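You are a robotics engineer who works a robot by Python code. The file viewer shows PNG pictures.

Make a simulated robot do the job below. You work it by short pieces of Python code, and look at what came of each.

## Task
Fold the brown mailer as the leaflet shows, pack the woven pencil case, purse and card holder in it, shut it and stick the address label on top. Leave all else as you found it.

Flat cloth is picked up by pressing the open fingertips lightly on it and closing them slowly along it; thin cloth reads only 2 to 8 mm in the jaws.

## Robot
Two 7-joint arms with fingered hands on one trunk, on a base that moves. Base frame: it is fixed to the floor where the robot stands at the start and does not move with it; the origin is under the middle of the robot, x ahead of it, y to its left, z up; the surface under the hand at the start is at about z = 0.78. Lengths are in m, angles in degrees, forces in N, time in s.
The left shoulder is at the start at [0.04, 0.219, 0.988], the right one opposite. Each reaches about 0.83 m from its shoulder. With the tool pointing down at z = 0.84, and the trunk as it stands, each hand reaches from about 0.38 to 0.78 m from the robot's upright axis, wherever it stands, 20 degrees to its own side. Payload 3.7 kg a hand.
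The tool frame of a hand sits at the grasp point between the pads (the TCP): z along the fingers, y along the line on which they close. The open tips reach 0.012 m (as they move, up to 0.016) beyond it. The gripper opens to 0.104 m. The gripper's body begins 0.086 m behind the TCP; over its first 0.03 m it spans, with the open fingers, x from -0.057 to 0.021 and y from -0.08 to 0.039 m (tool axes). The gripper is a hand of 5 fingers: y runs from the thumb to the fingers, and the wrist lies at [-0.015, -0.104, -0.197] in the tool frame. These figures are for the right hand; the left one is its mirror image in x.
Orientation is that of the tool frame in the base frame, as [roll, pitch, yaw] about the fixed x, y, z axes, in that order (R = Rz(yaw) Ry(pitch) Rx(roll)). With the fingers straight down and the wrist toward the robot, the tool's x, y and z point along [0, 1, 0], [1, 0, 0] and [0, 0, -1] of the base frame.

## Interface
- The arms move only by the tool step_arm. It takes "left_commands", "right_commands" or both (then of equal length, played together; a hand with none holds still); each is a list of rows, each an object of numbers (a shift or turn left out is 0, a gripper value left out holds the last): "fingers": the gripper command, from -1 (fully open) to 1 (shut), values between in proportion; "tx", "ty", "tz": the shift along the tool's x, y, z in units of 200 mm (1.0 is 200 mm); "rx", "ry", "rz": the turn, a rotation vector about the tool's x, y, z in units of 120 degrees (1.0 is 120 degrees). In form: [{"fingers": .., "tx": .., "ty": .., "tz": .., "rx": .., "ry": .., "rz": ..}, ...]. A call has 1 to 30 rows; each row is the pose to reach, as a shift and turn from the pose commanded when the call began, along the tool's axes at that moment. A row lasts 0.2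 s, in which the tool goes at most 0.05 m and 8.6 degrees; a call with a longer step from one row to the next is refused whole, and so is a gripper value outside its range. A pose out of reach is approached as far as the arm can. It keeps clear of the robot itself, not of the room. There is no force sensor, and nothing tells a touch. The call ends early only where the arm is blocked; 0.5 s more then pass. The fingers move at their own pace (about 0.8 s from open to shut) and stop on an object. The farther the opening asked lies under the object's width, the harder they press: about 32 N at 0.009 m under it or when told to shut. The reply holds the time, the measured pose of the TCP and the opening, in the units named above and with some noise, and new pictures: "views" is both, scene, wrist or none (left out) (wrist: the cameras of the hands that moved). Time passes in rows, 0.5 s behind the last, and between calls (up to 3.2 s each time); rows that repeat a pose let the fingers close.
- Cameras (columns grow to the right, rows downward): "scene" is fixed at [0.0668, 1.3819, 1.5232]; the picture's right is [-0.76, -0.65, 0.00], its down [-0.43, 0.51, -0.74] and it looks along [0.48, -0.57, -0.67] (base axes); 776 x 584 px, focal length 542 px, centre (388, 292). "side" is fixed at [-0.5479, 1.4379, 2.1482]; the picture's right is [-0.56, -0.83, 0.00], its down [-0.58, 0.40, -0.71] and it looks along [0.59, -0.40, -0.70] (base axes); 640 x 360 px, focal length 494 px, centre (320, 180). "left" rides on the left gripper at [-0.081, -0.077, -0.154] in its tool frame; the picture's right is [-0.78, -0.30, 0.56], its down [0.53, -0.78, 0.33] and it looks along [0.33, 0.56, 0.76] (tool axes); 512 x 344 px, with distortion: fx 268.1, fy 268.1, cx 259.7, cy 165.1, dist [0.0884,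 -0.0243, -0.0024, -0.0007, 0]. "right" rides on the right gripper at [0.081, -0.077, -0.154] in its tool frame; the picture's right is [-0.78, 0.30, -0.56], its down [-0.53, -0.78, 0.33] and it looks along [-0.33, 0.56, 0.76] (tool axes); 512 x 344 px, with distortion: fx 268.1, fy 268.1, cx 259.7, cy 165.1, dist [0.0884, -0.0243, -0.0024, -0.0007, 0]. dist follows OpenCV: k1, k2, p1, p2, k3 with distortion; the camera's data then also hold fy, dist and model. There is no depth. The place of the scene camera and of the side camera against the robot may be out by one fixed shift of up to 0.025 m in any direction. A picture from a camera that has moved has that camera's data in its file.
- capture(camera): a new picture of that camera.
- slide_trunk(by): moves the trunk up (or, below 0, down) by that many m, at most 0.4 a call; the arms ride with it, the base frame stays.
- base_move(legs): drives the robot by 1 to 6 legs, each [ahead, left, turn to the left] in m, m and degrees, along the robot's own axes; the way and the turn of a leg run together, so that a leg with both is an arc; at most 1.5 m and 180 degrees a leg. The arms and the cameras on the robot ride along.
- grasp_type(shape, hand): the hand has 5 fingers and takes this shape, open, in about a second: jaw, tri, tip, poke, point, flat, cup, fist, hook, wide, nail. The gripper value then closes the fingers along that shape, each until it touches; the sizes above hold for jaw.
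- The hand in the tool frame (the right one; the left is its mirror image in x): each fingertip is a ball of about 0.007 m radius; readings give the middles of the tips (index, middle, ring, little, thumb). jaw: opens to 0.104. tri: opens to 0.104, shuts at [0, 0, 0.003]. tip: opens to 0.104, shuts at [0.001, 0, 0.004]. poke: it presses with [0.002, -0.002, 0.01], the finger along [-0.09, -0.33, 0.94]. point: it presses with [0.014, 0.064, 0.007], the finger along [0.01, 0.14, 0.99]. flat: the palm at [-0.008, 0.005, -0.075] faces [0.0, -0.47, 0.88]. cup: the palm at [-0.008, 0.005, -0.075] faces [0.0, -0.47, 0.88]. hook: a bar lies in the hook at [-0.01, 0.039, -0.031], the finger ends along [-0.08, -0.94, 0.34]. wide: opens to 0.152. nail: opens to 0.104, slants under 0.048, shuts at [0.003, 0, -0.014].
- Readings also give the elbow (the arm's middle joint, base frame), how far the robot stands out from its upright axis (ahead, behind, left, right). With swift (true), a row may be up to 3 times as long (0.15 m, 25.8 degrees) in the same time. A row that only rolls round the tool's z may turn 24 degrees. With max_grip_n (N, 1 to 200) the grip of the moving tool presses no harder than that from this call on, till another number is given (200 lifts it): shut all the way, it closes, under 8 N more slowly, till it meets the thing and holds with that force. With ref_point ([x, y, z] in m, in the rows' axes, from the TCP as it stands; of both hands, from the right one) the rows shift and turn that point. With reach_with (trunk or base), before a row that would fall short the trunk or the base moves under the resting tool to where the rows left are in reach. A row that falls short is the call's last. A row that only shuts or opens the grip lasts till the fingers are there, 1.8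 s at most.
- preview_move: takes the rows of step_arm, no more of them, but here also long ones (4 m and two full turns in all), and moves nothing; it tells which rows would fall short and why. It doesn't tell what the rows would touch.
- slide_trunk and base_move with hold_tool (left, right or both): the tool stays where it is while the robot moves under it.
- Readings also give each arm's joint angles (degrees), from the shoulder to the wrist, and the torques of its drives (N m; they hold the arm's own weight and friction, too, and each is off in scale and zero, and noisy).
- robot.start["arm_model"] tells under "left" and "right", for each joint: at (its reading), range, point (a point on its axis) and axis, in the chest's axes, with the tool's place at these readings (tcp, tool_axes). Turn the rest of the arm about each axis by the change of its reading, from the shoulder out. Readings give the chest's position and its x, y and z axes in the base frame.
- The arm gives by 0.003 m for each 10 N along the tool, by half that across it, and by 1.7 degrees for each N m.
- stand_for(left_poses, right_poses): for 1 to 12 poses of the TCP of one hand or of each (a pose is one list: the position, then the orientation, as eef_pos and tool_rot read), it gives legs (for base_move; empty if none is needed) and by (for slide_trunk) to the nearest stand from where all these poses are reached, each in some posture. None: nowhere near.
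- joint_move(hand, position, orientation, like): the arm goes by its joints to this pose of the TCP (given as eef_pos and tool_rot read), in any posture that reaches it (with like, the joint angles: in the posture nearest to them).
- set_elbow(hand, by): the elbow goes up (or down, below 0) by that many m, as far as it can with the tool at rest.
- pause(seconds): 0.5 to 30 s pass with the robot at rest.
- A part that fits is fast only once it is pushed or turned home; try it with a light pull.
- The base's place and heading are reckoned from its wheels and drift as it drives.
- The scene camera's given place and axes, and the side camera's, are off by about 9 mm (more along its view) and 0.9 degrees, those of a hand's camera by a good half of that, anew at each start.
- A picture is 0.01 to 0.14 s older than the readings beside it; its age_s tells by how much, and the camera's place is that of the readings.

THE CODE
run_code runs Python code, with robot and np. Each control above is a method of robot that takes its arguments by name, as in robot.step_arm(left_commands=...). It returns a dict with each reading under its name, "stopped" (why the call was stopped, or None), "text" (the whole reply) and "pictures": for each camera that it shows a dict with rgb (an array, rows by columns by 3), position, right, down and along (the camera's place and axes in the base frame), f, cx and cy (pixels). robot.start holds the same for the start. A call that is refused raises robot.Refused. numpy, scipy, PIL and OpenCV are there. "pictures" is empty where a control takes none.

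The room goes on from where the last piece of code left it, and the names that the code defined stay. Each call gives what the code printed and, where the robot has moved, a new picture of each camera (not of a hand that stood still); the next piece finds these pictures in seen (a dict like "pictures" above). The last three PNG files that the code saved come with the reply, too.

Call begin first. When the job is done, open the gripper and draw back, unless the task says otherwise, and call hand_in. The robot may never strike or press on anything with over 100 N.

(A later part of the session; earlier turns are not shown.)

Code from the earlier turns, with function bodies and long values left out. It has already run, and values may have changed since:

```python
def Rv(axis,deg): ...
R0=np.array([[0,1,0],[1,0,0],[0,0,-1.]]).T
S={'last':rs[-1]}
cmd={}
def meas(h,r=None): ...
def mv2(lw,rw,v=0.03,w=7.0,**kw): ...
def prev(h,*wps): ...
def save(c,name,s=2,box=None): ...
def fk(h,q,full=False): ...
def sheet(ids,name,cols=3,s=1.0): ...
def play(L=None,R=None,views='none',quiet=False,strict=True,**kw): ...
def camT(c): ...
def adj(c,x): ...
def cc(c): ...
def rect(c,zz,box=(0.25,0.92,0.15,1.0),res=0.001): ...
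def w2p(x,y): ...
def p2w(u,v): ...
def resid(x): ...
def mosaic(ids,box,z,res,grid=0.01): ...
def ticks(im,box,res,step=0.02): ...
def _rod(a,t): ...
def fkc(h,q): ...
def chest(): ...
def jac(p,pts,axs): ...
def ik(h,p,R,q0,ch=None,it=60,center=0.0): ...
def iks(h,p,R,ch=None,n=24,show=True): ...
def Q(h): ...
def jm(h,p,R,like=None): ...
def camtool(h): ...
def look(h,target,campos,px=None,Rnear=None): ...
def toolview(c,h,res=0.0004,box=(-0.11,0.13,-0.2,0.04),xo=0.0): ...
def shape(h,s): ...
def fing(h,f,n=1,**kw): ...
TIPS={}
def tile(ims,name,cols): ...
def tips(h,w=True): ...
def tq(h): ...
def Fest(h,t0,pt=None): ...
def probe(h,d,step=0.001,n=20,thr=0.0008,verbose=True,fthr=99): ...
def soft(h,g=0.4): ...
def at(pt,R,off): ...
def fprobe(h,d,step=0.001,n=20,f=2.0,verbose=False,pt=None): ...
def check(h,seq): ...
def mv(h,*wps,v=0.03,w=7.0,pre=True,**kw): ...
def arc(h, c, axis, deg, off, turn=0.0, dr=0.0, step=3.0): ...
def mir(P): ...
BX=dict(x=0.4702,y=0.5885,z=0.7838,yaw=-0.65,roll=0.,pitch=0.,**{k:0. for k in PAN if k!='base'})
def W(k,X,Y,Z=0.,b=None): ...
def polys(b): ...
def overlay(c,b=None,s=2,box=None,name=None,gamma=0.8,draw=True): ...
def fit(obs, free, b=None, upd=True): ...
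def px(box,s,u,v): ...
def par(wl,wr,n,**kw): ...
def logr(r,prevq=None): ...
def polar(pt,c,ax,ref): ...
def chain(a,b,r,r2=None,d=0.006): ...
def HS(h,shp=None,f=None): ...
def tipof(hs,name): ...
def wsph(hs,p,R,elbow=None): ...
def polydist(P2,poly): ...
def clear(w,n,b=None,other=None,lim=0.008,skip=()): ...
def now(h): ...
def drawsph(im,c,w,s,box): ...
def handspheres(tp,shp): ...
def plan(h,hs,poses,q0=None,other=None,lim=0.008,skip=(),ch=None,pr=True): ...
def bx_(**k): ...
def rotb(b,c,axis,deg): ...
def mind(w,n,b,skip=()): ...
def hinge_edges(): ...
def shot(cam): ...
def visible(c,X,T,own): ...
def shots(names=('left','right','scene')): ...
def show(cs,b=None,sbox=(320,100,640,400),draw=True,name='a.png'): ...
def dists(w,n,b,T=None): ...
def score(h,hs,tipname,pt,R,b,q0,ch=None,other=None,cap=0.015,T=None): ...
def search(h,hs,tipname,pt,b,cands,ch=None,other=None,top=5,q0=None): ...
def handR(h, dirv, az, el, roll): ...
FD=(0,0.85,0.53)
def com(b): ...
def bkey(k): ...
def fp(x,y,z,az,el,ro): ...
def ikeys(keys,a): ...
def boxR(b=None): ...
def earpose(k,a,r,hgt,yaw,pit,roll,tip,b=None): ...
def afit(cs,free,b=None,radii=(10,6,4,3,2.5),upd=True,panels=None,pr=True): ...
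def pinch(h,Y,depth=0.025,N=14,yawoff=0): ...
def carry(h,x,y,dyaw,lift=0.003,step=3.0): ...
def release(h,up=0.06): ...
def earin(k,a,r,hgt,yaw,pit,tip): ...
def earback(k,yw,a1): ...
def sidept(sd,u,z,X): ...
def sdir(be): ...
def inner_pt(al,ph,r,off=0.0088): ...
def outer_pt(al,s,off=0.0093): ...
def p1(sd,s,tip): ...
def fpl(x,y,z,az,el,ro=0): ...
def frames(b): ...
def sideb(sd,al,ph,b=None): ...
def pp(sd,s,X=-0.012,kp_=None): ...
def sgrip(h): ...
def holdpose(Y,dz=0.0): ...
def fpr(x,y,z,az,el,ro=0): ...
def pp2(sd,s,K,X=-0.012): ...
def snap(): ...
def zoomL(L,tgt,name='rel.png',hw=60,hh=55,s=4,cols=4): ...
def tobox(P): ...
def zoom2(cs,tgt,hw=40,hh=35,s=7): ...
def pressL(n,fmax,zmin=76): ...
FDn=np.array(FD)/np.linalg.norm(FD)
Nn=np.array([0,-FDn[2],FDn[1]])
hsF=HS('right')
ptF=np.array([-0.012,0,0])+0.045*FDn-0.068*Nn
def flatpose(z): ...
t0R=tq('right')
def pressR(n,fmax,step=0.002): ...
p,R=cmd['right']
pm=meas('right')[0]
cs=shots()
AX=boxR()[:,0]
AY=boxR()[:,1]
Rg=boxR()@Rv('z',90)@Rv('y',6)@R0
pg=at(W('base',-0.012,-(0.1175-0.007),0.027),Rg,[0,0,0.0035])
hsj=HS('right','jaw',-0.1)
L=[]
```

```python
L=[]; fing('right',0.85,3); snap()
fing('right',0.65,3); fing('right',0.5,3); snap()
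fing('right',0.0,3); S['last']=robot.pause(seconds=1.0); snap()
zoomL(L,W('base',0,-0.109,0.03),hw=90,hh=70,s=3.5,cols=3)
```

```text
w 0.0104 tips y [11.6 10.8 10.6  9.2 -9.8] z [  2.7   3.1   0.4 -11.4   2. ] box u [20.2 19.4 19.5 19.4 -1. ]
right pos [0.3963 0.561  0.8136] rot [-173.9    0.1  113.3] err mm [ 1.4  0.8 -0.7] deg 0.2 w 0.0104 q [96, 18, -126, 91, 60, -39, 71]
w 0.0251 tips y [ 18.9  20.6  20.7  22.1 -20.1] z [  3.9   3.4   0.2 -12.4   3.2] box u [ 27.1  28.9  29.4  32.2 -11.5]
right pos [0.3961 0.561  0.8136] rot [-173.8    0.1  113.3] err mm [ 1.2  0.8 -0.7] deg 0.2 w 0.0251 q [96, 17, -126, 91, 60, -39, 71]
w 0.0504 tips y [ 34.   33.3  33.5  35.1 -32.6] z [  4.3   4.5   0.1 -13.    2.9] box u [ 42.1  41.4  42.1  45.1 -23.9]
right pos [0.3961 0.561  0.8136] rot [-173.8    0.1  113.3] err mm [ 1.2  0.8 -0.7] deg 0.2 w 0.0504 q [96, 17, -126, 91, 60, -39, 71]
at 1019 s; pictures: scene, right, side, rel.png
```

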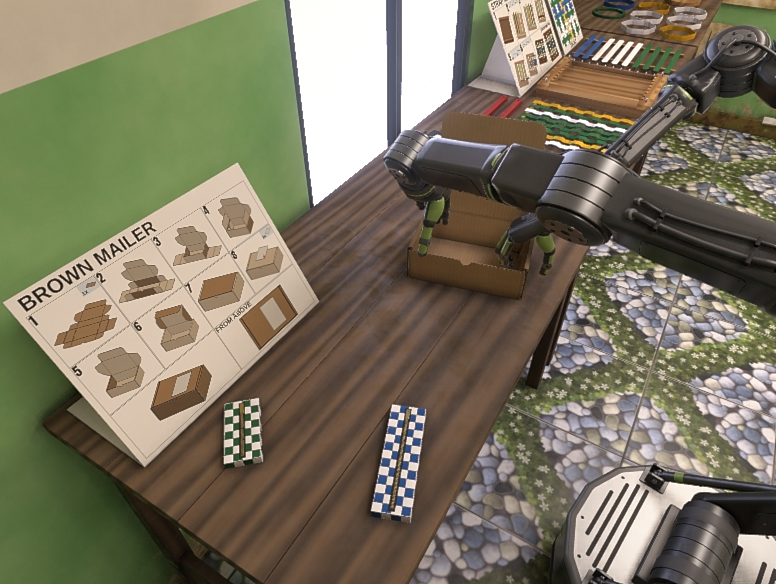

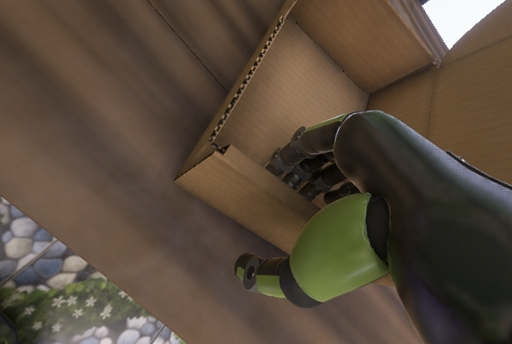

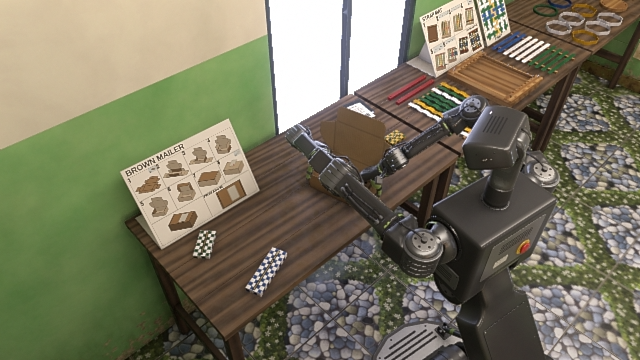

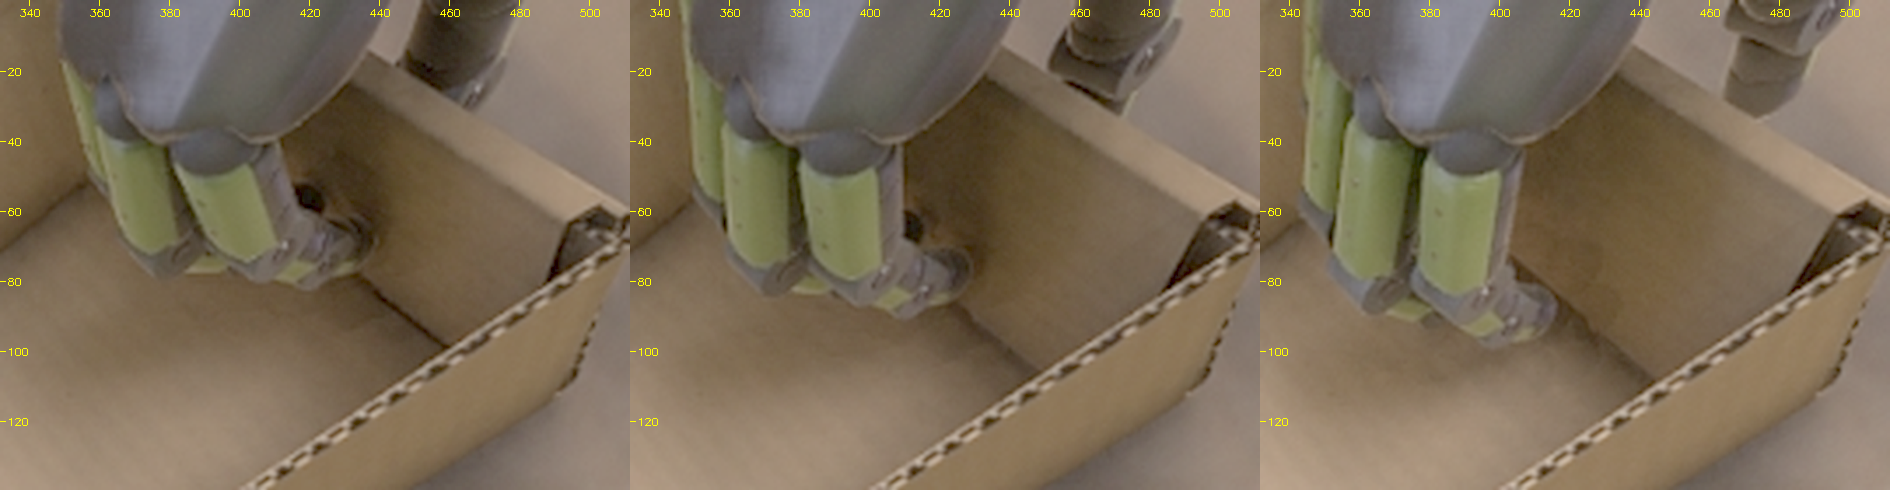

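```python
for k in [('flat',-1),('flat',1),('hook',-1),('hook',1),('cup',-1),('point',-1),('point',1),('fist',-1)]: print(k,np.round(TIPS[k]*1000).astype(int).tolist())
def flatpose(z,b,X=0.0,al=0.045,el=10,u=0.008):
    R=handR('right',FD,b['yaw']+90,el,0); pt_=np.array([-0.012,0,0])+al*FDn-0.068*Nn
    return at(W('base',X,-(0.1175-u),z,b),R,pt_),R
import time
for yaw,xx,yy in [(-40,0.46,0.60),(-15,0.44,0.60)]:
    b=dict(BX,yaw=yaw,x=xx,y=yy,oR=91,pR=178,dR=-15)
    print('yaw',yaw)
    wr=plan('right',hsF,[(*flatpose(0.072,b,X=0.005),b)],lim=-1)[0]
    for shp in ('point','poke'):
        hs=HS('left',shp,-1)
        for X in (-0.035,):
            pt=W('base',X,-(0.1175-0.0175),0.016,b)
            cands=[((da,pi,ro),Rv('z',yaw-90+da)@Rv('y',-pi)@Rv('x',ro)@R0) for da in (0,15,30,45,60) for pi in (15,30,45,60) for ro in (-30,-15,0,15,30)]
            print(shp,X); search('left',hs,'indexT',pt,b,cands,other=wr,top=3,q0=np.array([80,40,-85,100,70,-60,30.]))
```

```text
('flat', -1) [[-12, 96, -25], [11, 106, -19], [32, 98, -24], [55, 75, -36], [-40, 57, -47]]
('flat', 1) [[-12, 96, -25], [11, 106, -19], [32, 98, -24], [55, 75, -36], [-40, 57, -47]]
('hook', -1) [[-8, 33, -16], [10, 37, -10], [28, 32, -16], [47, 23, -29], [-48, 49, -41]]
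('hook', 1) [[-7, 2, -54], [10, 3, -53], [28, 0, -57], [44, -3, -63], [-42, 52, -43]]
('cup', -1) [[-19, 98, -25], [8, 108, -22], [38, 98, -25], [65, 76, -39], [-53, 40, -35]]
('point', -1) [[-14, 62, 0], [10, -7, -58], [25, -10, -63], [36, -10, -67], [-16, 32, -27]]
('point', 1) [[-14, 62, 0], [10, -7, -58], [25, -10, -63], [37, -9, -68], [-16, 32, -27]]
('fist', -1) [[-7, -5, -57], [9, -7, -57], [25, -11, -63], [38, -9, -67], [-20, 18, -19]]
yaw -40
0 [0.348 0.478 0.797] ik ok m40 [68, 53, -105, 104, 7, -8, 64] {}
point -0.035
  0.33 (15, 15, 0) ('other', 10) 5 [68, -5, -66, 7, 112, -87, -113] 0.003
  0.10 (0, 15, 15) ('other', 15) 0 [69, -7, -64, 2, 112, -90, -133] 0.009
  -0.12 (30, 15, 15) (np.str_('thumb2'), 'F', -8) 50 [55, 27, -72, 72, 109, -47, -84] 0.0
poke -0.035
  0.08 (60, 15, -30) ('other', -10) 35 [55, 12, -63, 50, 112, -64, -51] 0.0
  -0.35 (45, 30, -15) (np.str_('index2'), 'iR', -1) 35 [50, 12, -55, 50, 116, -67, -77] 0.0
  -0.35 (60, 30, -15) (np.str_('thumb1'), 'F', -12) 45 [44, 22, -59, 69, 113, -45, -63] 0.0
yaw -15
0 [0.39  0.442 0.797] ik ok m49 [68, 46, -98, 74, -26, 39, 85] {}
point -0.035
  1.12 (0, 15, 15) ('other', 15) 41 [56, 18, -69, 60, 109, -54, -91] 0.0
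  0.91 (15, 15, 0) ('other', 10) 42 [57, 19, -71, 61, 108, -53, -71] 0.0
  0.75 (0, 15, 0) ('other', 6) 28 [62, 5, -66, 32, 111, -73, -94] 0.0
poke -0.035
  0.08 (60, 15, -30) ('other', -10) 44 [55, 21, -77, 73, 100, -29, -15] 0.0
  -0.35 (45, 30, -15) (np.str_('index2'), 'iR', -1) 44 [46, 21, -67, 74, 107, -28, -50] 0.0
  -0.35 (60, 30, -15) (np.str_('thumb1'), 'F', -12) 49 [51, 26, -83, 86, 34, -10, 37] 0.0
at 1019 s; pictures: none, as the robot has not moved
```

```python
mv('left',(cmd['left'][0]+[-0.03,0.04,0.04],None),v=0.025,quiet=True)
print(plan('left',HS('left'),[cmd['left']],lim=0.03) and '')
mv('left',([0.40,0.84,1.0],Rv('z',-60)@R0),v=0.03)
jm('left',np.array([0.37,0.86,1.0]),Rv('z',-55)@R0,like=[80,50,-85,105,80,-55,10])
cs=shots(); afit(cs,['x','y','yaw'],radii=(6,4,3))
fing('right',0.4,2); fing('right',0.75,3); sgrip('right')
cB=np.array([BX['x'],BX['y'],0.78]); cT=np.array([0.44,0.60,0.78]); p,R=cmd['right']; ps=[]
for s in np.linspace(0,1,5):
    d=55*s; ps.append((cB+(cT-cB)*s+Rv('z',d)@(p-cB),Rv('z',d)@R,dict(BX,x=(cB+(cT-cB)*s)[0],y=(cB+(cT-cB)*s)[1],yaw=BX['yaw']+d)))
plan('right',HS('right'),ps,other=now('left'),lim=0.02,skip=('oR','iR','sR','eFR','eBR','base','table'));
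```

```text
0 [0.504 0.736 0.949] ik ok m47 [91, 25, -97, 49, -59, 65, 125] {}

left pos [0.399  0.8407 0.9977] rot [179.7  -0.1  30.1] err mm [-1.   0.7 -2.3] deg 0.3 w 0.0989 q [119, 54, -126, 90, -49, 48, 138]
left pos [0.3697 0.8607 0.9994] rot [179.8   0.2  34.9] err mm [0. 0. 0.] deg 0.0 w 0.0989 q [79, 65, -68, 98, 101, -67, -24]
{'x': 0.5052, 'y': 0.5915, 'yaw': -67.6} med 0.53 n 336
w 0.013 tips y [11.8 11.5 10.6 12.4 -8.7] z [  3.2   3.1   0.1 -12.1   1.2] box u [15.1 15.1 14.8 18.2 -5. ]
0 [0.395 0.56  0.814] ik ok m49 [72, 26, -91, 92, 49, -60, 51] {}
1 [0.389 0.537 0.814] ik ok m52 [66, 31, -83, 92, 55, -58, 28] {}
2 [0.389 0.517 0.814] ik ok m54 [64, 33, -78, 90, 66, -56, 4] {}
3 [0.394 0.502 0.814] ik ok m56 [63, 33, -75, 84, 78, -58, -20] {}
4 [0.402 0.492 0.814] ik ok m51 [63, 31, -71, 76, 87, -64, -42] {}
at 1031 s; pictures: scene, right, left, side
```

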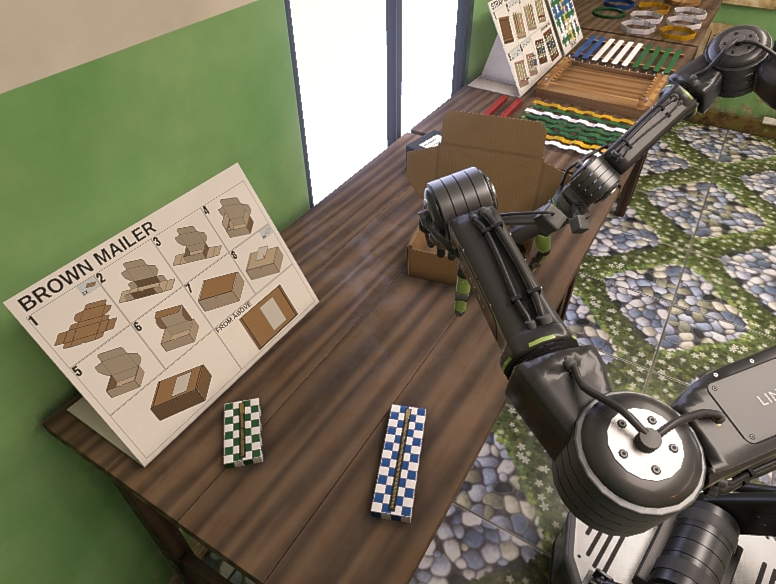

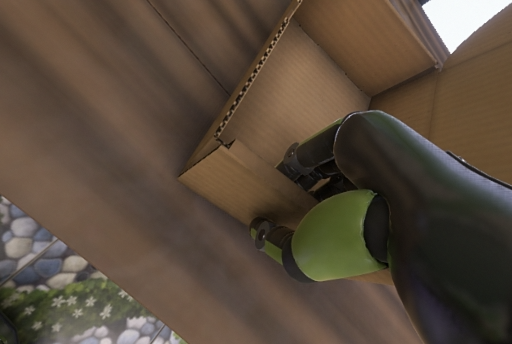

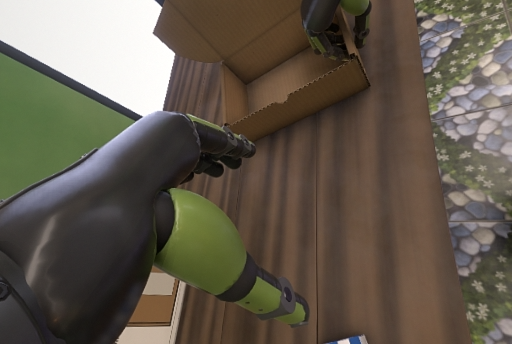

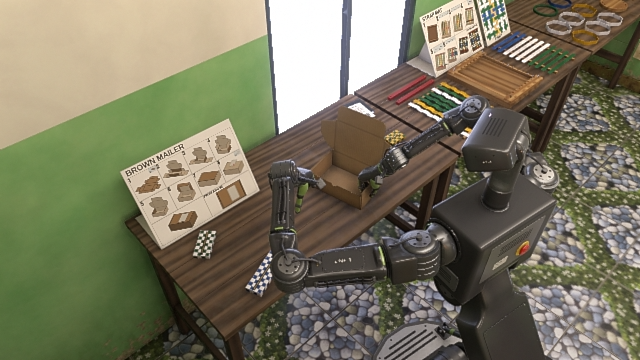

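```python
carry('right',0.45,0.60,56,lift=0.001)
fing('right',0.5,2); fing('right',0.0,2)
cs=shots(); afit(cs,['x','y','yaw'],radii=(14,9,6,4,3),panels=['base','F','B','lid','tuck','wL','wR','oL','oR']); show(cs,BX)
```

```text
right pos [0.4141 0.4912 0.8149] rot [-173.5   -0.1  169.1] err mm [-0.1  0.1  0.6] deg 0.5 w 0.012 q [84, 29, -106, 71, 116, -48, -50]
{'x': 0.456, 'y': 0.5955, 'yaw': -14.1} med 0.78 n 85
at 1038 s; pictures: scene, right, side, a.png
```

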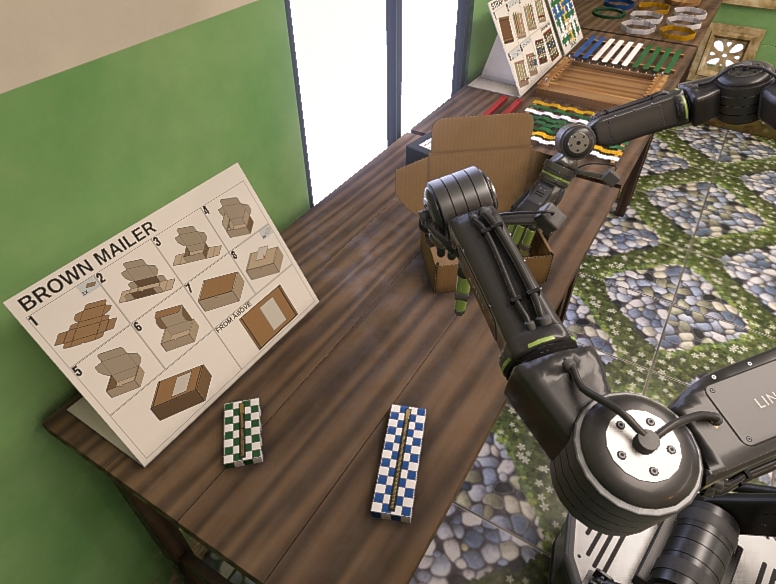

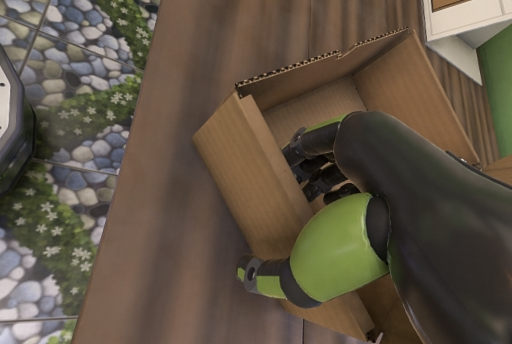

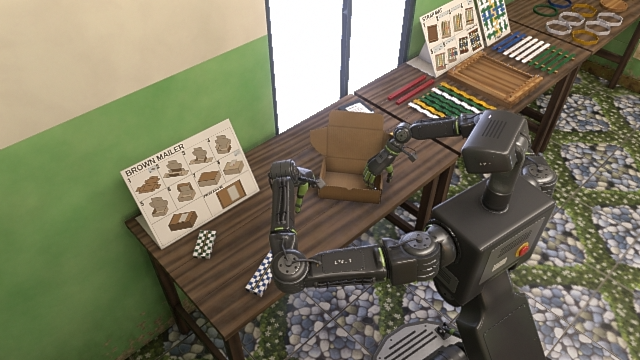

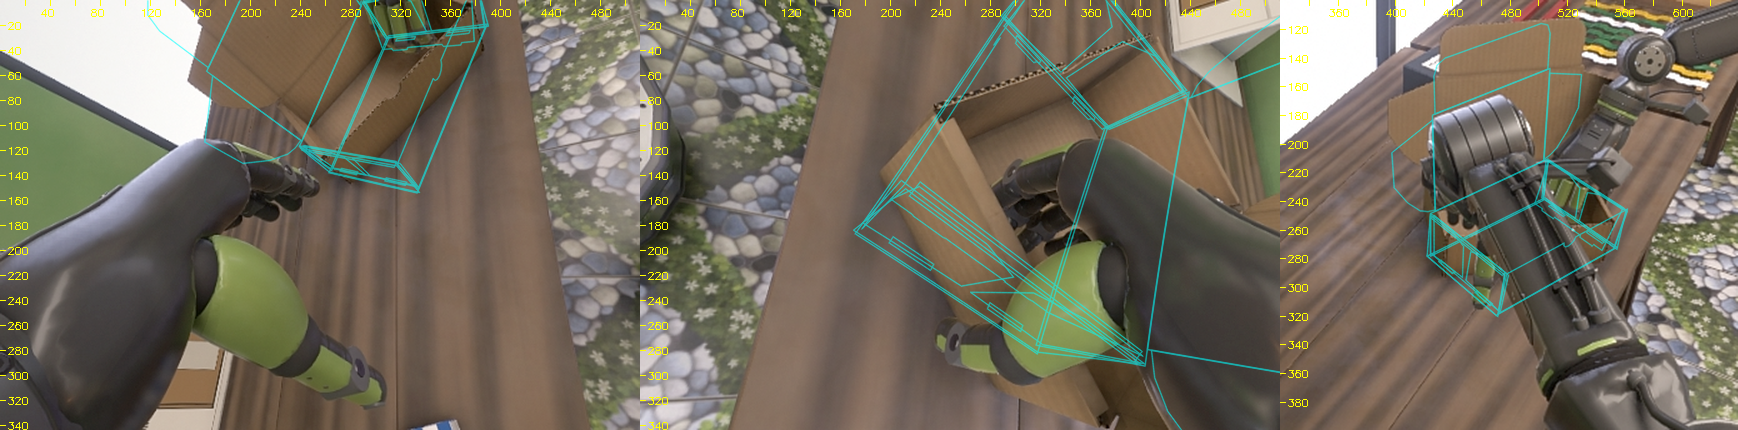

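```python
BX.update(yaw=-40,x=0.48,y=0.575)
fit([(cs[1],'F',-0.1492,-0.1125,237,86),(cs[1],'F',-0.1492,0.1125,408,29),(cs[1],'oR',-0.075,-0.1175,195,136)],['x','y','yaw'])
afit(cs,['x','y','yaw'],radii=(8,5,3),panels=['base','F','B','lid','tuck','wL','wR','oL','oR']); show(cs,BX)
print(clear(*now('right'),lim=0.02))
```

```text
{'x': 0.4905, 'y': 0.5755, 'yaw': -42.6476} res [0.6 4.2 4.5]
{'x': 0.4895, 'y': 0.5742, 'yaw': -42.1} med 0.36 n 265
{'base:indexT': 18, 'base:middleT': 18, 'eFR:indexT': 16, 'eFR:index3': 18, 'eBR:thumbT': 18, 'eBR:thumb3': 18, 'eBR:thumb2': 18, 'wR:wrist': 9, 'wR:arm': 16, 'oR:thumb2': 16, 'oR:indexT': 19, 'oR:thumb3': 15, 'oR:thumbT': 15, 'oR:thumb1': 18, 'sR:thumb1': 18, 'sR:index1': 19, 'sR:thumb2': 17, 'iR:middle3': 12, 'iR:index1': 18, 'iR:index2': 7, 'iR:ringT': 15, 'iR:middleT': 7, 'iR:indexT': -3, 'iR:index3': 0, 'iR:ring3': 20}
at 1038 s; pictures: a.png
```

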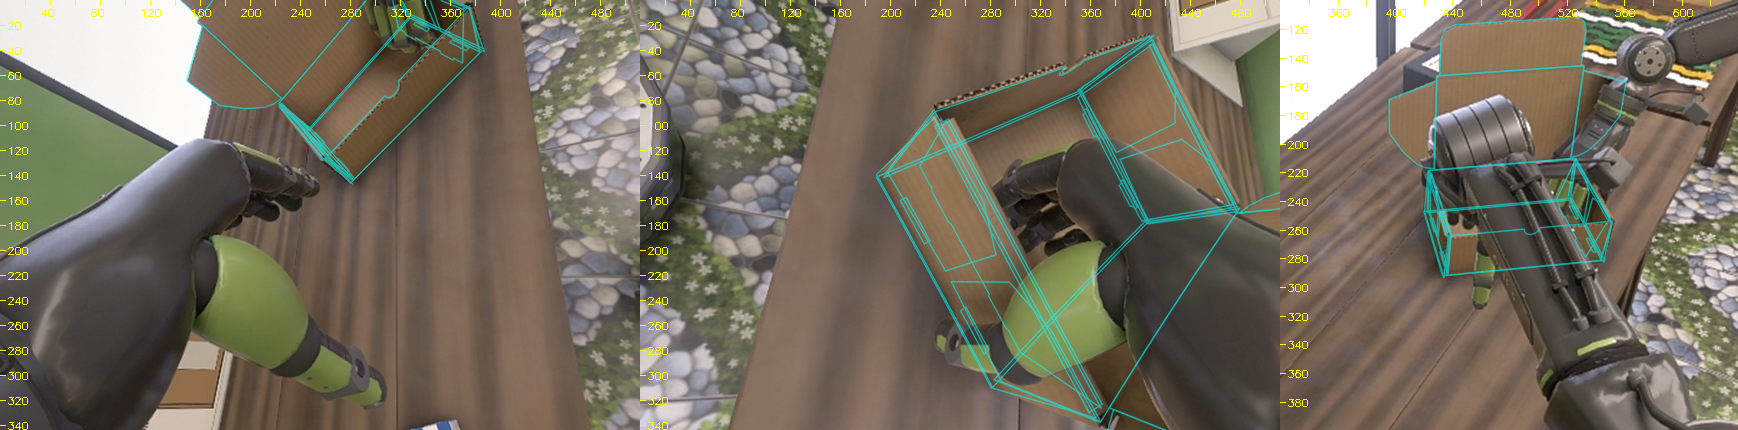

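```python
AX=boxR()[:,0]; AY=boxR()[:,1]; Rb,tb_=frames(BX)['base']
p,R=cmd['right']; R2=Rv('z',-28)@R
way=[(p+0.003*AY-0.004*AX,Rv('z',-14)@R),(p+0.002*AY-0.008*AX+[0,0,0.01],R2),(p-0.015*AX+[0,0,0.08],R2),(np.array([0.30,0.38,0.97]),Rv('z',45)@R0)]
plan('right',HS('right'),way,other=now('left'),lim=0.01)
mv('right',*way[:3],v=0.012,w=5,quiet=True); mv('right',way[3],v=0.03)
cs=shots(); afit(cs,['x','y','yaw'],radii=(6,4,3),panels=['base','F','B','lid','tuck','wL','wR','oL','oR'])
Rg=boxR()@Rv('y',BX['F']-90)@R0; pg=W('F',-0.1492+0.025,-0.025,-0.00175)
plan('left',HS('left','jaw',0),[(pg+[0,0,0.08],Rg),(pg,Rg)],other=now('right'))
mv('left',(pg+[0,0,0.08],Rg,0.0),v=0.035,quiet=True)
pinch('left',-0.025,N=18); carry('left',0.45,0.60,30); release('left',0.08)
cs=shots(); afit(cs,['x','y','yaw'],radii=(12,8,5,3),panels=['base','F','B','lid','tuck','wL','wR','oL','oR']); show(cs,BX)
```

```text
0 [0.413 0.496 0.814] ik ok m56 [71, 33, -85, 79, 88, -53, -24] {'iR:indexT': 3, 'iR:middleT': 10, 'iR:index3': 7}
1 [0.41  0.498 0.824] ik ok m57 [68, 34, -80, 86, 73, -55, -1] {'iR:indexT': 8}
2 [0.403 0.501 0.894] ik ok m52 [73, 36, -76, 92, 75, -63, 2] {}
3 [0.3  0.38 0.97] ik ok m22 [72, 69, -67, 122, 84, -62, 6] {}
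right pos [0.3029 0.3798 0.9704] rot [-179.8    0.1  135.1] err mm [ 2.9 -0.2  0.4] deg 0.2 w 0.0517 q [120, 68, -122, 121, 93, -44, 6]
{'x': 0.4892, 'y': 0.5748, 'yaw': -42.2} med 0.49 n 342
0 [0.416 0.608 0.913] ik ok m49 [74, 30, -78, 95, 60, -57, 26] {}
1 [0.416 0.608 0.833] ik ok m51 [63, 28, -77, 91, 51, -52, 23] {}
left pinched 0.0
left pos [0.3694 0.5914 0.8317] rot [176.2  -0.1  78.1] err mm [-0.3 -0.3 -1.2] deg 0.3 w 0.0 q [61, 22, -81, 103, 25, -78, 70]
{'x': 0.4467, 'y': 0.6096, 'yaw': -5.9} med 0.49 n 284
at 1056 s; pictures: scene, right, left, side, a.png
```

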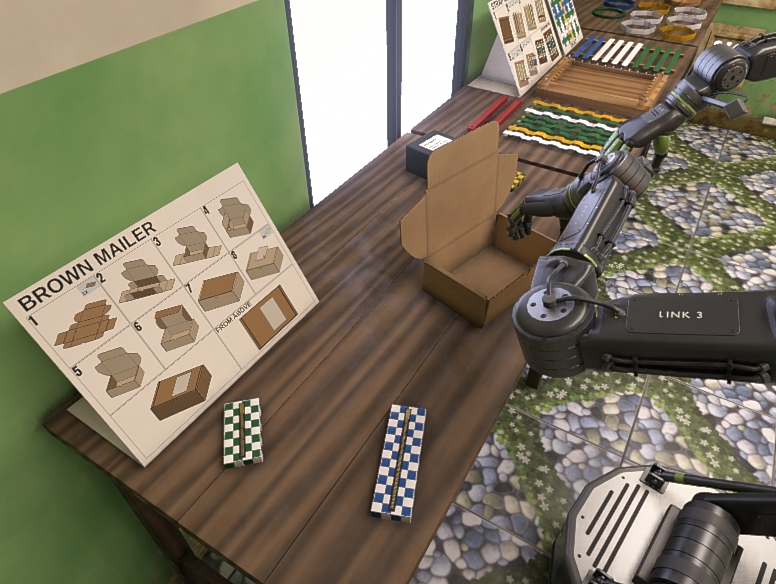

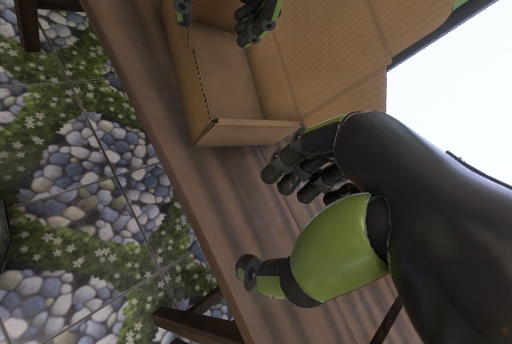

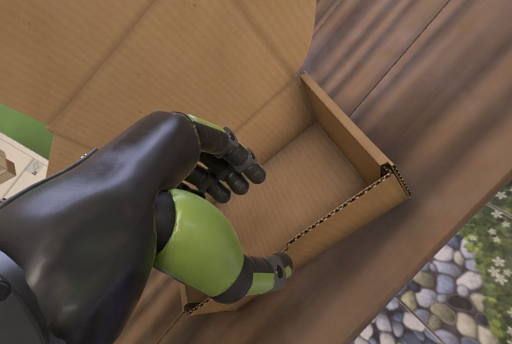

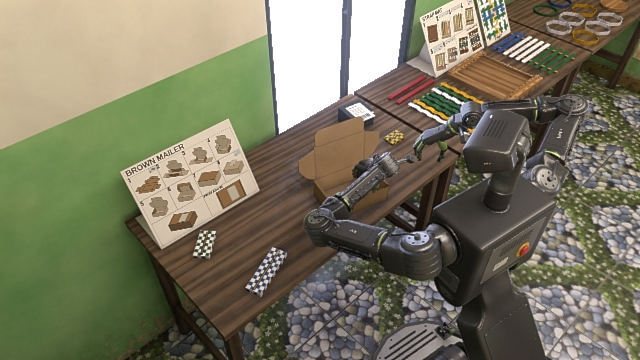

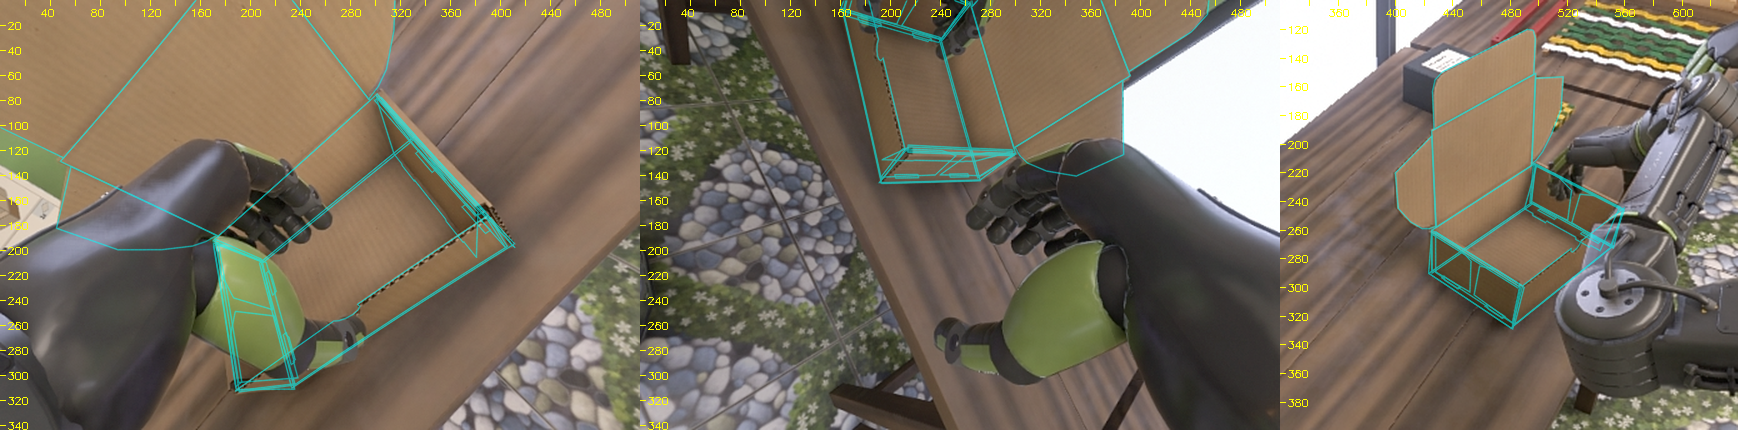

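```python
afit(cs,['x','y','yaw','oR','pR'],b=dict(BX,oR=91,pR=166,dR=-15),radii=(5,3,2.5))
AX=boxR()[:,0]; AY=boxR()[:,1]; Rb,tb_=frames(BX)['base']
b=dict(BX,oR=91,pR=178,dR=-15)
wr=plan('right',hsF,[(*flatpose(0.13,b,X=0.005,al=0.048),b),(*flatpose(0.072,b,X=0.005,al=0.048),b)],lim=0.0,skip=('sR','iR','oR'))[-1]
hs=HS('left','point',-1)
for X in (-0.04,-0.02):
    pt=W('base',X,-(0.1175-0.0175),0.016,b)
    cands=[((da,pi,ro),Rv('z',BX['yaw']-90+da)@Rv('y',-pi)@Rv('x',ro)@R0) for da in (-10,0,10,20,30) for pi in (5,15,25,35) for ro in (-10,0,10,20,30)]
    print(X); search('left',hs,'indexT',pt,b,cands,other=wr,top=6,q0=np.array([60,20,-70,65,105,-54,-70.]))
```

```text
{'x': 0.4468, 'y': 0.6102, 'yaw': -6.0, 'oR': 90.9, 'pR': 167.5} med 0.49 n 425
0 [0.422 0.443 0.855] ik ok m43 [52, 34, -47, 63, 111, -72, -77] {}
1 [0.422 0.443 0.797] ik ok m40 [46, 28, -38, 55, 103, -75, -84] {'eBR:littleT': -4, 'eBR:little3': -2}
-0.04
  1.23 (-10, 15, 20) (np.str_('palm'), 'F', 11) 40 [53, 17, -61, 60, 103, -56, -93] 0.0
  1.19 (0, 15, 10) ('other', 17) 41 [55, 18, -64, 61, 102, -54, -78] 0.0
  1.06 (10, 15, 0) ('other', 14) 42 [55, 19, -65, 62, 102, -54, -66] 0.0
  1.05 (0, 5, 10) ('other', 13) 41 [61, 18, -72, 65, 95, -54, -66] 0.0
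  1.04 (-10, 15, 10) ('other', 13) 33 [58, 10, -61, 45, 106, -67, -94] 0.0
  0.95 (0, 15, 0) ('other', 11) 34 [58, 11, -62, 45, 106, -66, -81] 0.0
-0.02
  1.07 (-10, 15, 30) ('other', 14) 41 [50, 18, -59, 63, 101, -47, -99] 0.0
  0.99 (0, 5, 30) ('other', 12) 47 [59, 24, -77, 79, 78, -35, -60] 0.0
  0.93 (-10, 5, 30) ('other', 10) 43 [57, 20, -69, 69, 92, -45, -85] 0.0
  0.87 (0, 15, 20) ('other', 9) 43 [53, 20, -64, 66, 98, -45, -81] 0.0
  0.83 (-10, 15, 20) ('other', 8) 36 [55, 13, -59, 51, 104, -58, -98] 0.0
  0.75 (10, 5, 20) ('other', 6) 47 [62, 24, -80, 79, 76, -38, -42] 0.0
at 1056 s; pictures: none, as the robot has not moved
```

```python
RP=Rv('z',BX['yaw']-90-3)@Rv('y',-16)@Rv('x',13)@R0
mv('left',(cmd['left'][0]+[0,0.03,0.03],None),v=0.025,quiet=True); shape('left','point'); shape('right','flat'); S['last']=robot.pause(seconds=1.0)
hsP=HS('left'); tP=tipof(hsP,'indexT'); hsF=HS('right')
def ppose(u,z,X=-0.038): return at(W('base',X,-(0.1175-u),z),RP,tP),RP
wayL=[(np.array([0.36,0.66,0.96]),Rv('z',-55)@Rv('y',-10)@R0),ppose(0.075,0.13,X=-0.045),ppose(0.07,0.07),ppose(0.05,0.02),ppose(0.035,0.016)]
wayR=[flatpose(0.14,BX,X=0.005,al=0.048,u=-0.02),flatpose(0.092,BX,X=0.005,al=0.048)]
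wr=plan('right',hsF,[cmd['right']]+wayR,lim=0.012)
plan('left',hsP,[cmd['left']]+wayL,other=wr[-1],lim=0.012);
```

```text
0 [0.3  0.38 0.97] ik ok m23 [89, 70, -87, 121, 87, -56, 7] {}
1 [0.419 0.415 0.865] ik ok m39 [52, 36, -44, 63, 111, -76, -77] {}
2 [0.422 0.443 0.817] ik ok m39 [47, 29, -38, 58, 103, -76, -81] {'sR:littleT': 8, 'sR:little3': 12, 'iR:littleT': 10}
0 [0.37  0.622 0.943] ik ok m32 [82, 29, -86, 112, 45, -79, 73] {}
1 [0.36 0.66 0.96] ik ok m33 [79, 48, -80, 111, 76, -47, 11] {}
2 [0.421 0.63  0.9  ] ik ok m51 [60, 28, -57, 75, 104, -64, -72] {}
3 [0.428 0.624 0.84 ] ik ok m46 [53, 23, -51, 67, 98, -65, -80] {}
4 [0.426 0.604 0.79 ] ik ok m40 [49, 17, -48, 60, 94, -64, -85] {}
5 [0.424 0.589 0.786] ik ok m38 [48, 15, -48, 60, 92, -63, -85] {'base:indexT': 9, 'iR:indexT': 6, 'iR:index3': 8}
at 1061 s; pictures: scene, right, left, side
```

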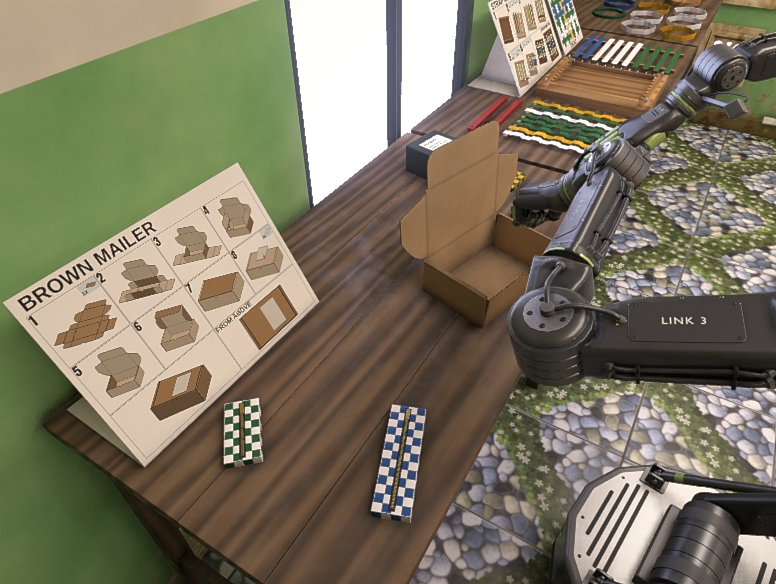

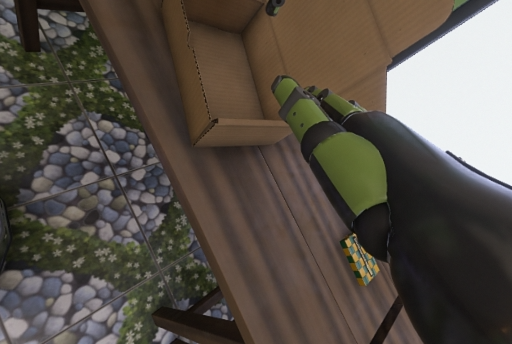

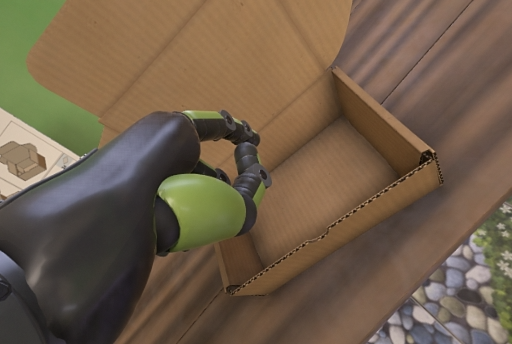

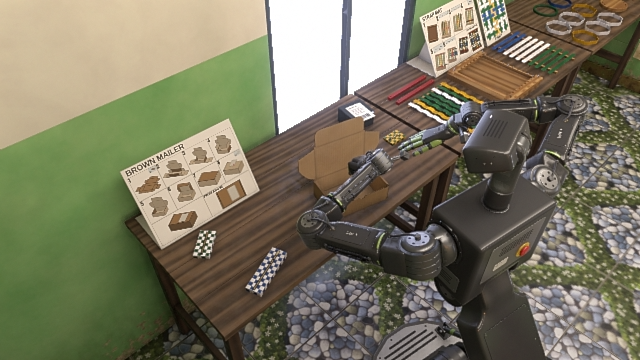

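```python
mv('left',*wayL[:2],v=0.025,w=7)
mv('right',*wayR,v=0.025,w=6); soft('right')
cs=shots(); afit(cs,['x','y','yaw'],radii=(5,3,2.5)); AX=boxR()[:,0]; AY=boxR()[:,1]; Rb,tb_=frames(BX)['base']
mv('left',ppose(0.07,0.07),ppose(0.05,0.02),v=0.015); soft('left')
cs=shots(); show(cs,BX,draw=False); print(tobox(tips('left')[0]),[tobox(t) for t in tips('right')]); print(clear(*now('left'),other=now('right'),lim=0.012))
```

```text
left pos [0.4212 0.6289 0.9014] rot [163.8 -12.6  -5.4] err mm [-0.  -1.1  1.9] deg 0.2 w 0.0962 q [64, 30, -64, 75, 108, -61, -72]
right pos [0.4226 0.4432 0.8203] rot [158.4  -0.2 174. ] err mm [ 0.2 -0.1  3.1] deg 0.4 w 0.0001 q [66, 38, -84, 59, 141, -59, -92]
{'x': 0.4475, 'y': 0.6073, 'yaw': -5.6} med 0.48 n 385
left pos [0.4273 0.6007 0.7871] rot [163.8 -12.5  -5.3] err mm [ 0.6 -0.5 -2.4] deg 0.2 w 0.0962 q [56, 21, -65, 61, 107, -55, -86]
[-37.2  49.5  17.4] [array([-20.3,  31. ,  95. ]), array([ 3.7, 42.4, 93.9]), array([24.3, 31.1, 90.7]), array([45.7,  5.9, 93.4]), array([-48.5, -13. , 101.8])]
{'base:indexT': 10}
at 1070 s; pictures: scene, right, left, side, a.png
```

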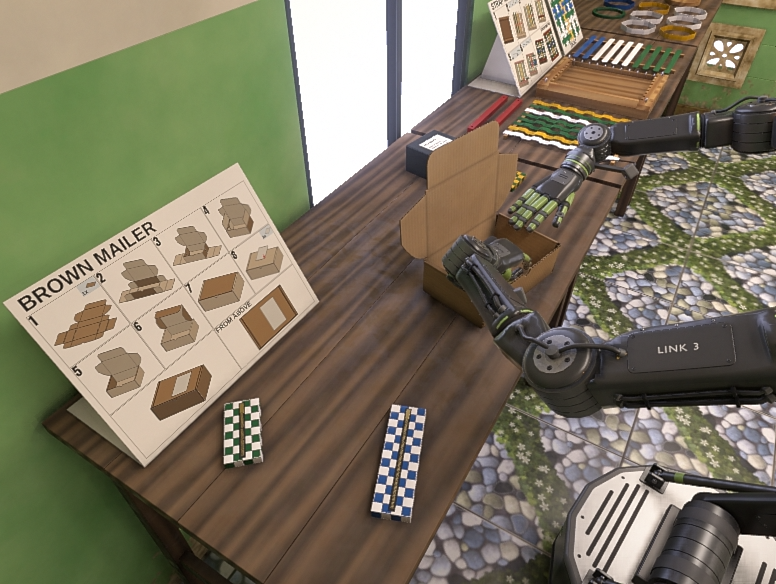

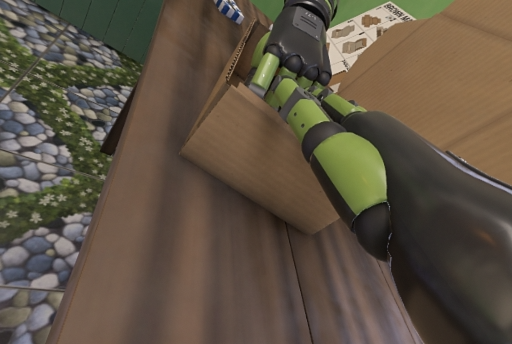

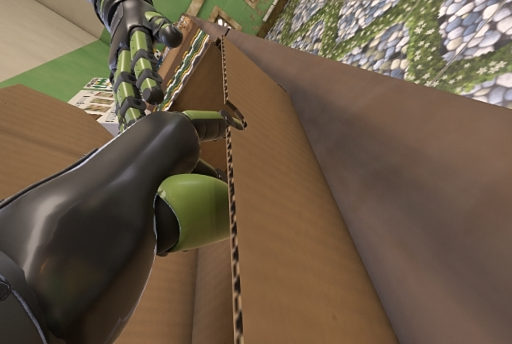

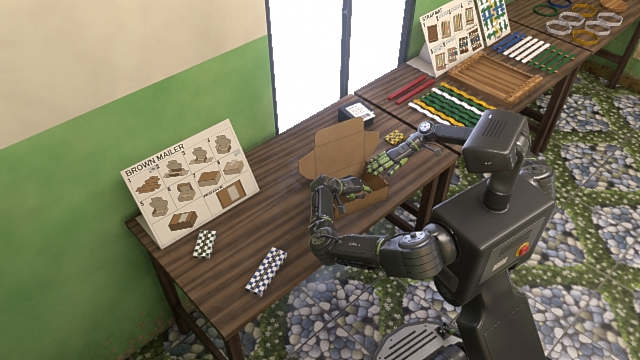

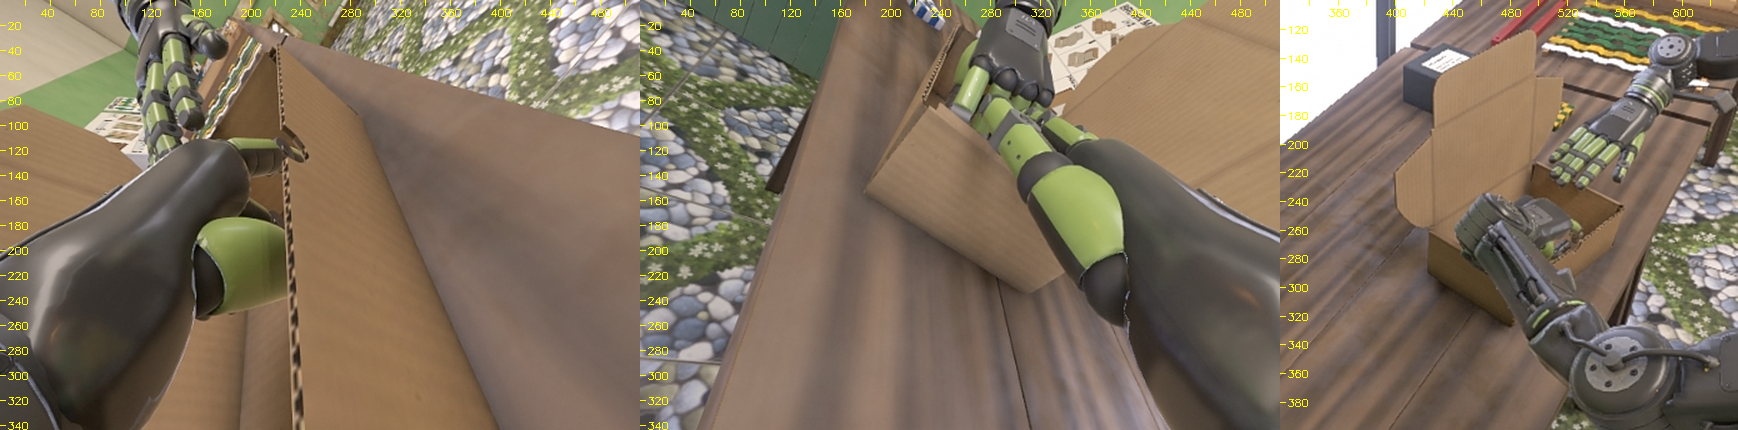

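```python
ptF=np.array([-0.012,0,0])+0.048*FDn-0.068*Nn
mv('right',(cmd['right'][0]+[0,0,-0.006],None),quiet=True); mv('right',(cmd['right'][0]+[0,0,-0.001],None),quiet=True); t0R=tq('right')
pressR(16,9)
mv('right',(cmd['right'][0]+0.002*AY,None),quiet=True)
mv('left',(cmd['left'][0]-0.012*AY,None),v=0.008,quiet=True); mv('left',(cmd['left'][0]-0.001*AY,None),quiet=True); t0L=tq('left')
def pushL(n,fmax,step=0.002,umin=13):
    for i in range(n):
        mv('left',(cmd['left'][0]-step*AY,None),quiet=True); F=boxR().T@Fest('left',t0L,tips('left')[0]); t=tobox(tips('left')[0]); print('L',np.round(F,1),t,np.round(tips('left',False)[0]*1000,1))
        if F[1]>fmax or t[1]<umin: break
pushL(16,5)
```

```text
[-0.1 -0.   0.1] [ 5.2  9.7 83.2] [0.0834 0.0823 0.0791 0.0818 0.0902]
[-0.1 -0.2  0.6] [ 4.4 10.7 81.9] [0.0821 0.081  0.0778 0.0817 0.0889]
[0.6 1.1 0.5] [ 4.6 12.5 80.7] [0.0808 0.0799 0.0767 0.0822 0.0874]
[-0.1 -0.1  2.4] [ 4.9 11.4 79.1] [0.0793 0.0784 0.0773 0.081  0.0857]
[0.3 1.1 2.6] [ 4.8 12.6 77. ] [0.0772 0.0763 0.0754 0.0819 0.0836]
[0.5 0.3 3.3] [ 5.8 11.7 75. ] [0.0752 0.0743 0.0745 0.0794 0.0815]
[0.2 0.6 4. ] [ 3.8 12.2 73.3] [0.0737 0.0726 0.0727 0.0794 0.0798]
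[-0.1  0.2  4.7] [ 4.5 13.3 71.6] [0.0714 0.0709 0.0727 0.0775 0.0779]
[0.3 1.2 8.1] [ 4.4 13.3 74.7] [0.0744 0.0742 0.074  0.0795 0.0804]
[-0.2  0.9  9. ] [ 4.6 13.  72.3] [0.0721 0.072  0.0724 0.0791 0.0777]
[ 0.1  2.  10.9] [ 4.7 13.9 71.5] [0.0711 0.0713 0.0721 0.0767 0.0765]
L [ 0.4 -0.3 -0.4] [-38.4  35.5  18.1] [-14.6  61.9  -0.4]
L [-0.1  0.1  0.3] [-39.6  33.   19. ] [-14.6  61.9  -0.4]
L [-0.1  0.6  0.3] [-39.   32.1  19. ] [-14.6  61.9  -0.4]
L [-0.1  0.2 -0.2] [-38.5  29.2  19.7] [-14.6  61.9  -0.4]
L [ 0.3 -0.3 -0.6] [-38.7  26.7  18.1] [-14.6  61.9  -0.4]
L [-0.1  0.1 -0. ] [-37.8  25.3  18.4] [-14.6  61.9  -0.4]
L [-0.1  0.9 -0.4] [-36.8  25.5  19.5] [-14.1  61.6   0. ]
L [-0.2  2.5  0.4] [-37.9  22.1  18.4] [-13.5  61.9   0.4]
L [-0.2  2.5 -0.3] [-36.1  19.6  17.8] [-13.3  62.3  -0.3]
L [ 0.2  3.  -1.1] [-36.1  20.1  18.9] [-13.7  61.7   0.3]
L [-0.3  4.4  0.1] [-35.8  18.4  18.2] [-13.7  61.7   0.3]
L [-0.4  4.6 -0. ] [-37.2  16.3  17.9] [-13.7  61.7   0.3]
L [-0.4  3.9 -0.3] [-36.8  13.9  17.4] [-13.7  61.7   0.3]
L [0.1 4.7 0. ] [-35.8  12.3  19.7] [-13.6  63.1  -1.3]
at 1089 s; pictures: scene, right, left, side
```

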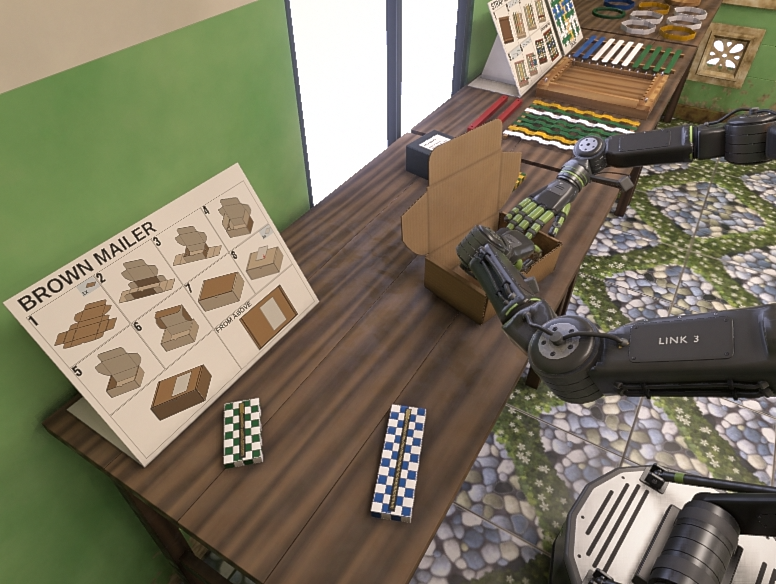

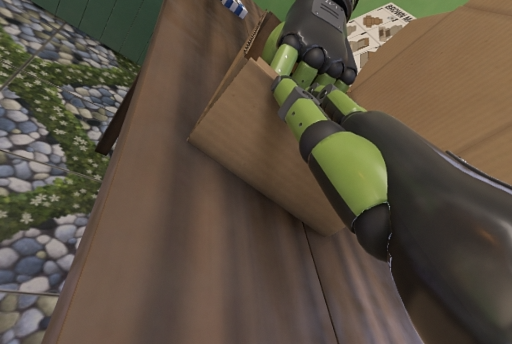

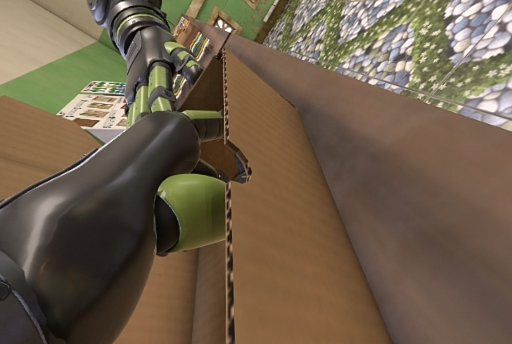

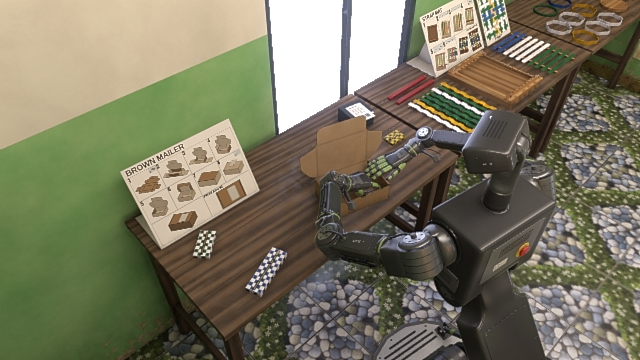

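```python
cs=shots(); b0=dict(BX)
afit(cs,['x','y','yaw'],b=dict(BX,y=BX['y']-0.007),radii=(8,5,3,2.5),panels=['base','F','B','lid','tuck','wL','wR','oL','oR']); b2=afit(cs,['x','y','yaw','roll','z'],radii=(3,2.5),upd=False,panels=['base','F','B','lid','tuck','wL','wR','oL','oR'])
AX=boxR()[:,0]; AY=boxR()[:,1]; Rb,tb_=frames(BX)['base']; show(cs,BX)
print(tobox(tips('left')[0]),[tobox(t) for t in tips('right')]); p,R=meas('right'); print(tobox(p+R@ptF),np.round(boxR().T@Fest('right',t0R,p+R@ptF),1)); print(clear(*now('left'),other=now('right'),lim=0.012))
```

```text
{'x': 0.4495, 'y': 0.5996, 'yaw': -7.2} med 0.50 n 280
{'x': 0.4497, 'y': 0.6002, 'yaw': -7.1, 'roll': 0.4, 'z': 0.7835} med 0.47 n 284
[-35.9  18.8  19.7] [array([-18.9,  41.3,  71.1]), array([ 4.9, 53.2, 71. ]), array([26.6, 44.7, 71.6]), array([49.2, 19.7, 75.7]), array([-46.1,  -3.5,  76. ])]
[ 6.2 21.4 71. ] [-0.5 -2.5  9.8]
{'eFR:indexT': 5, 'eFR:index2': 8, 'eFR:index3': 6, 'oR:indexT': 10, 'oR:index3': 11, 'iR:indexT': -7, 'iR:index2': -3, 'iR:index3': -7, 'other middleT:ring1': 11}
at 1089 s; pictures: a.png
```

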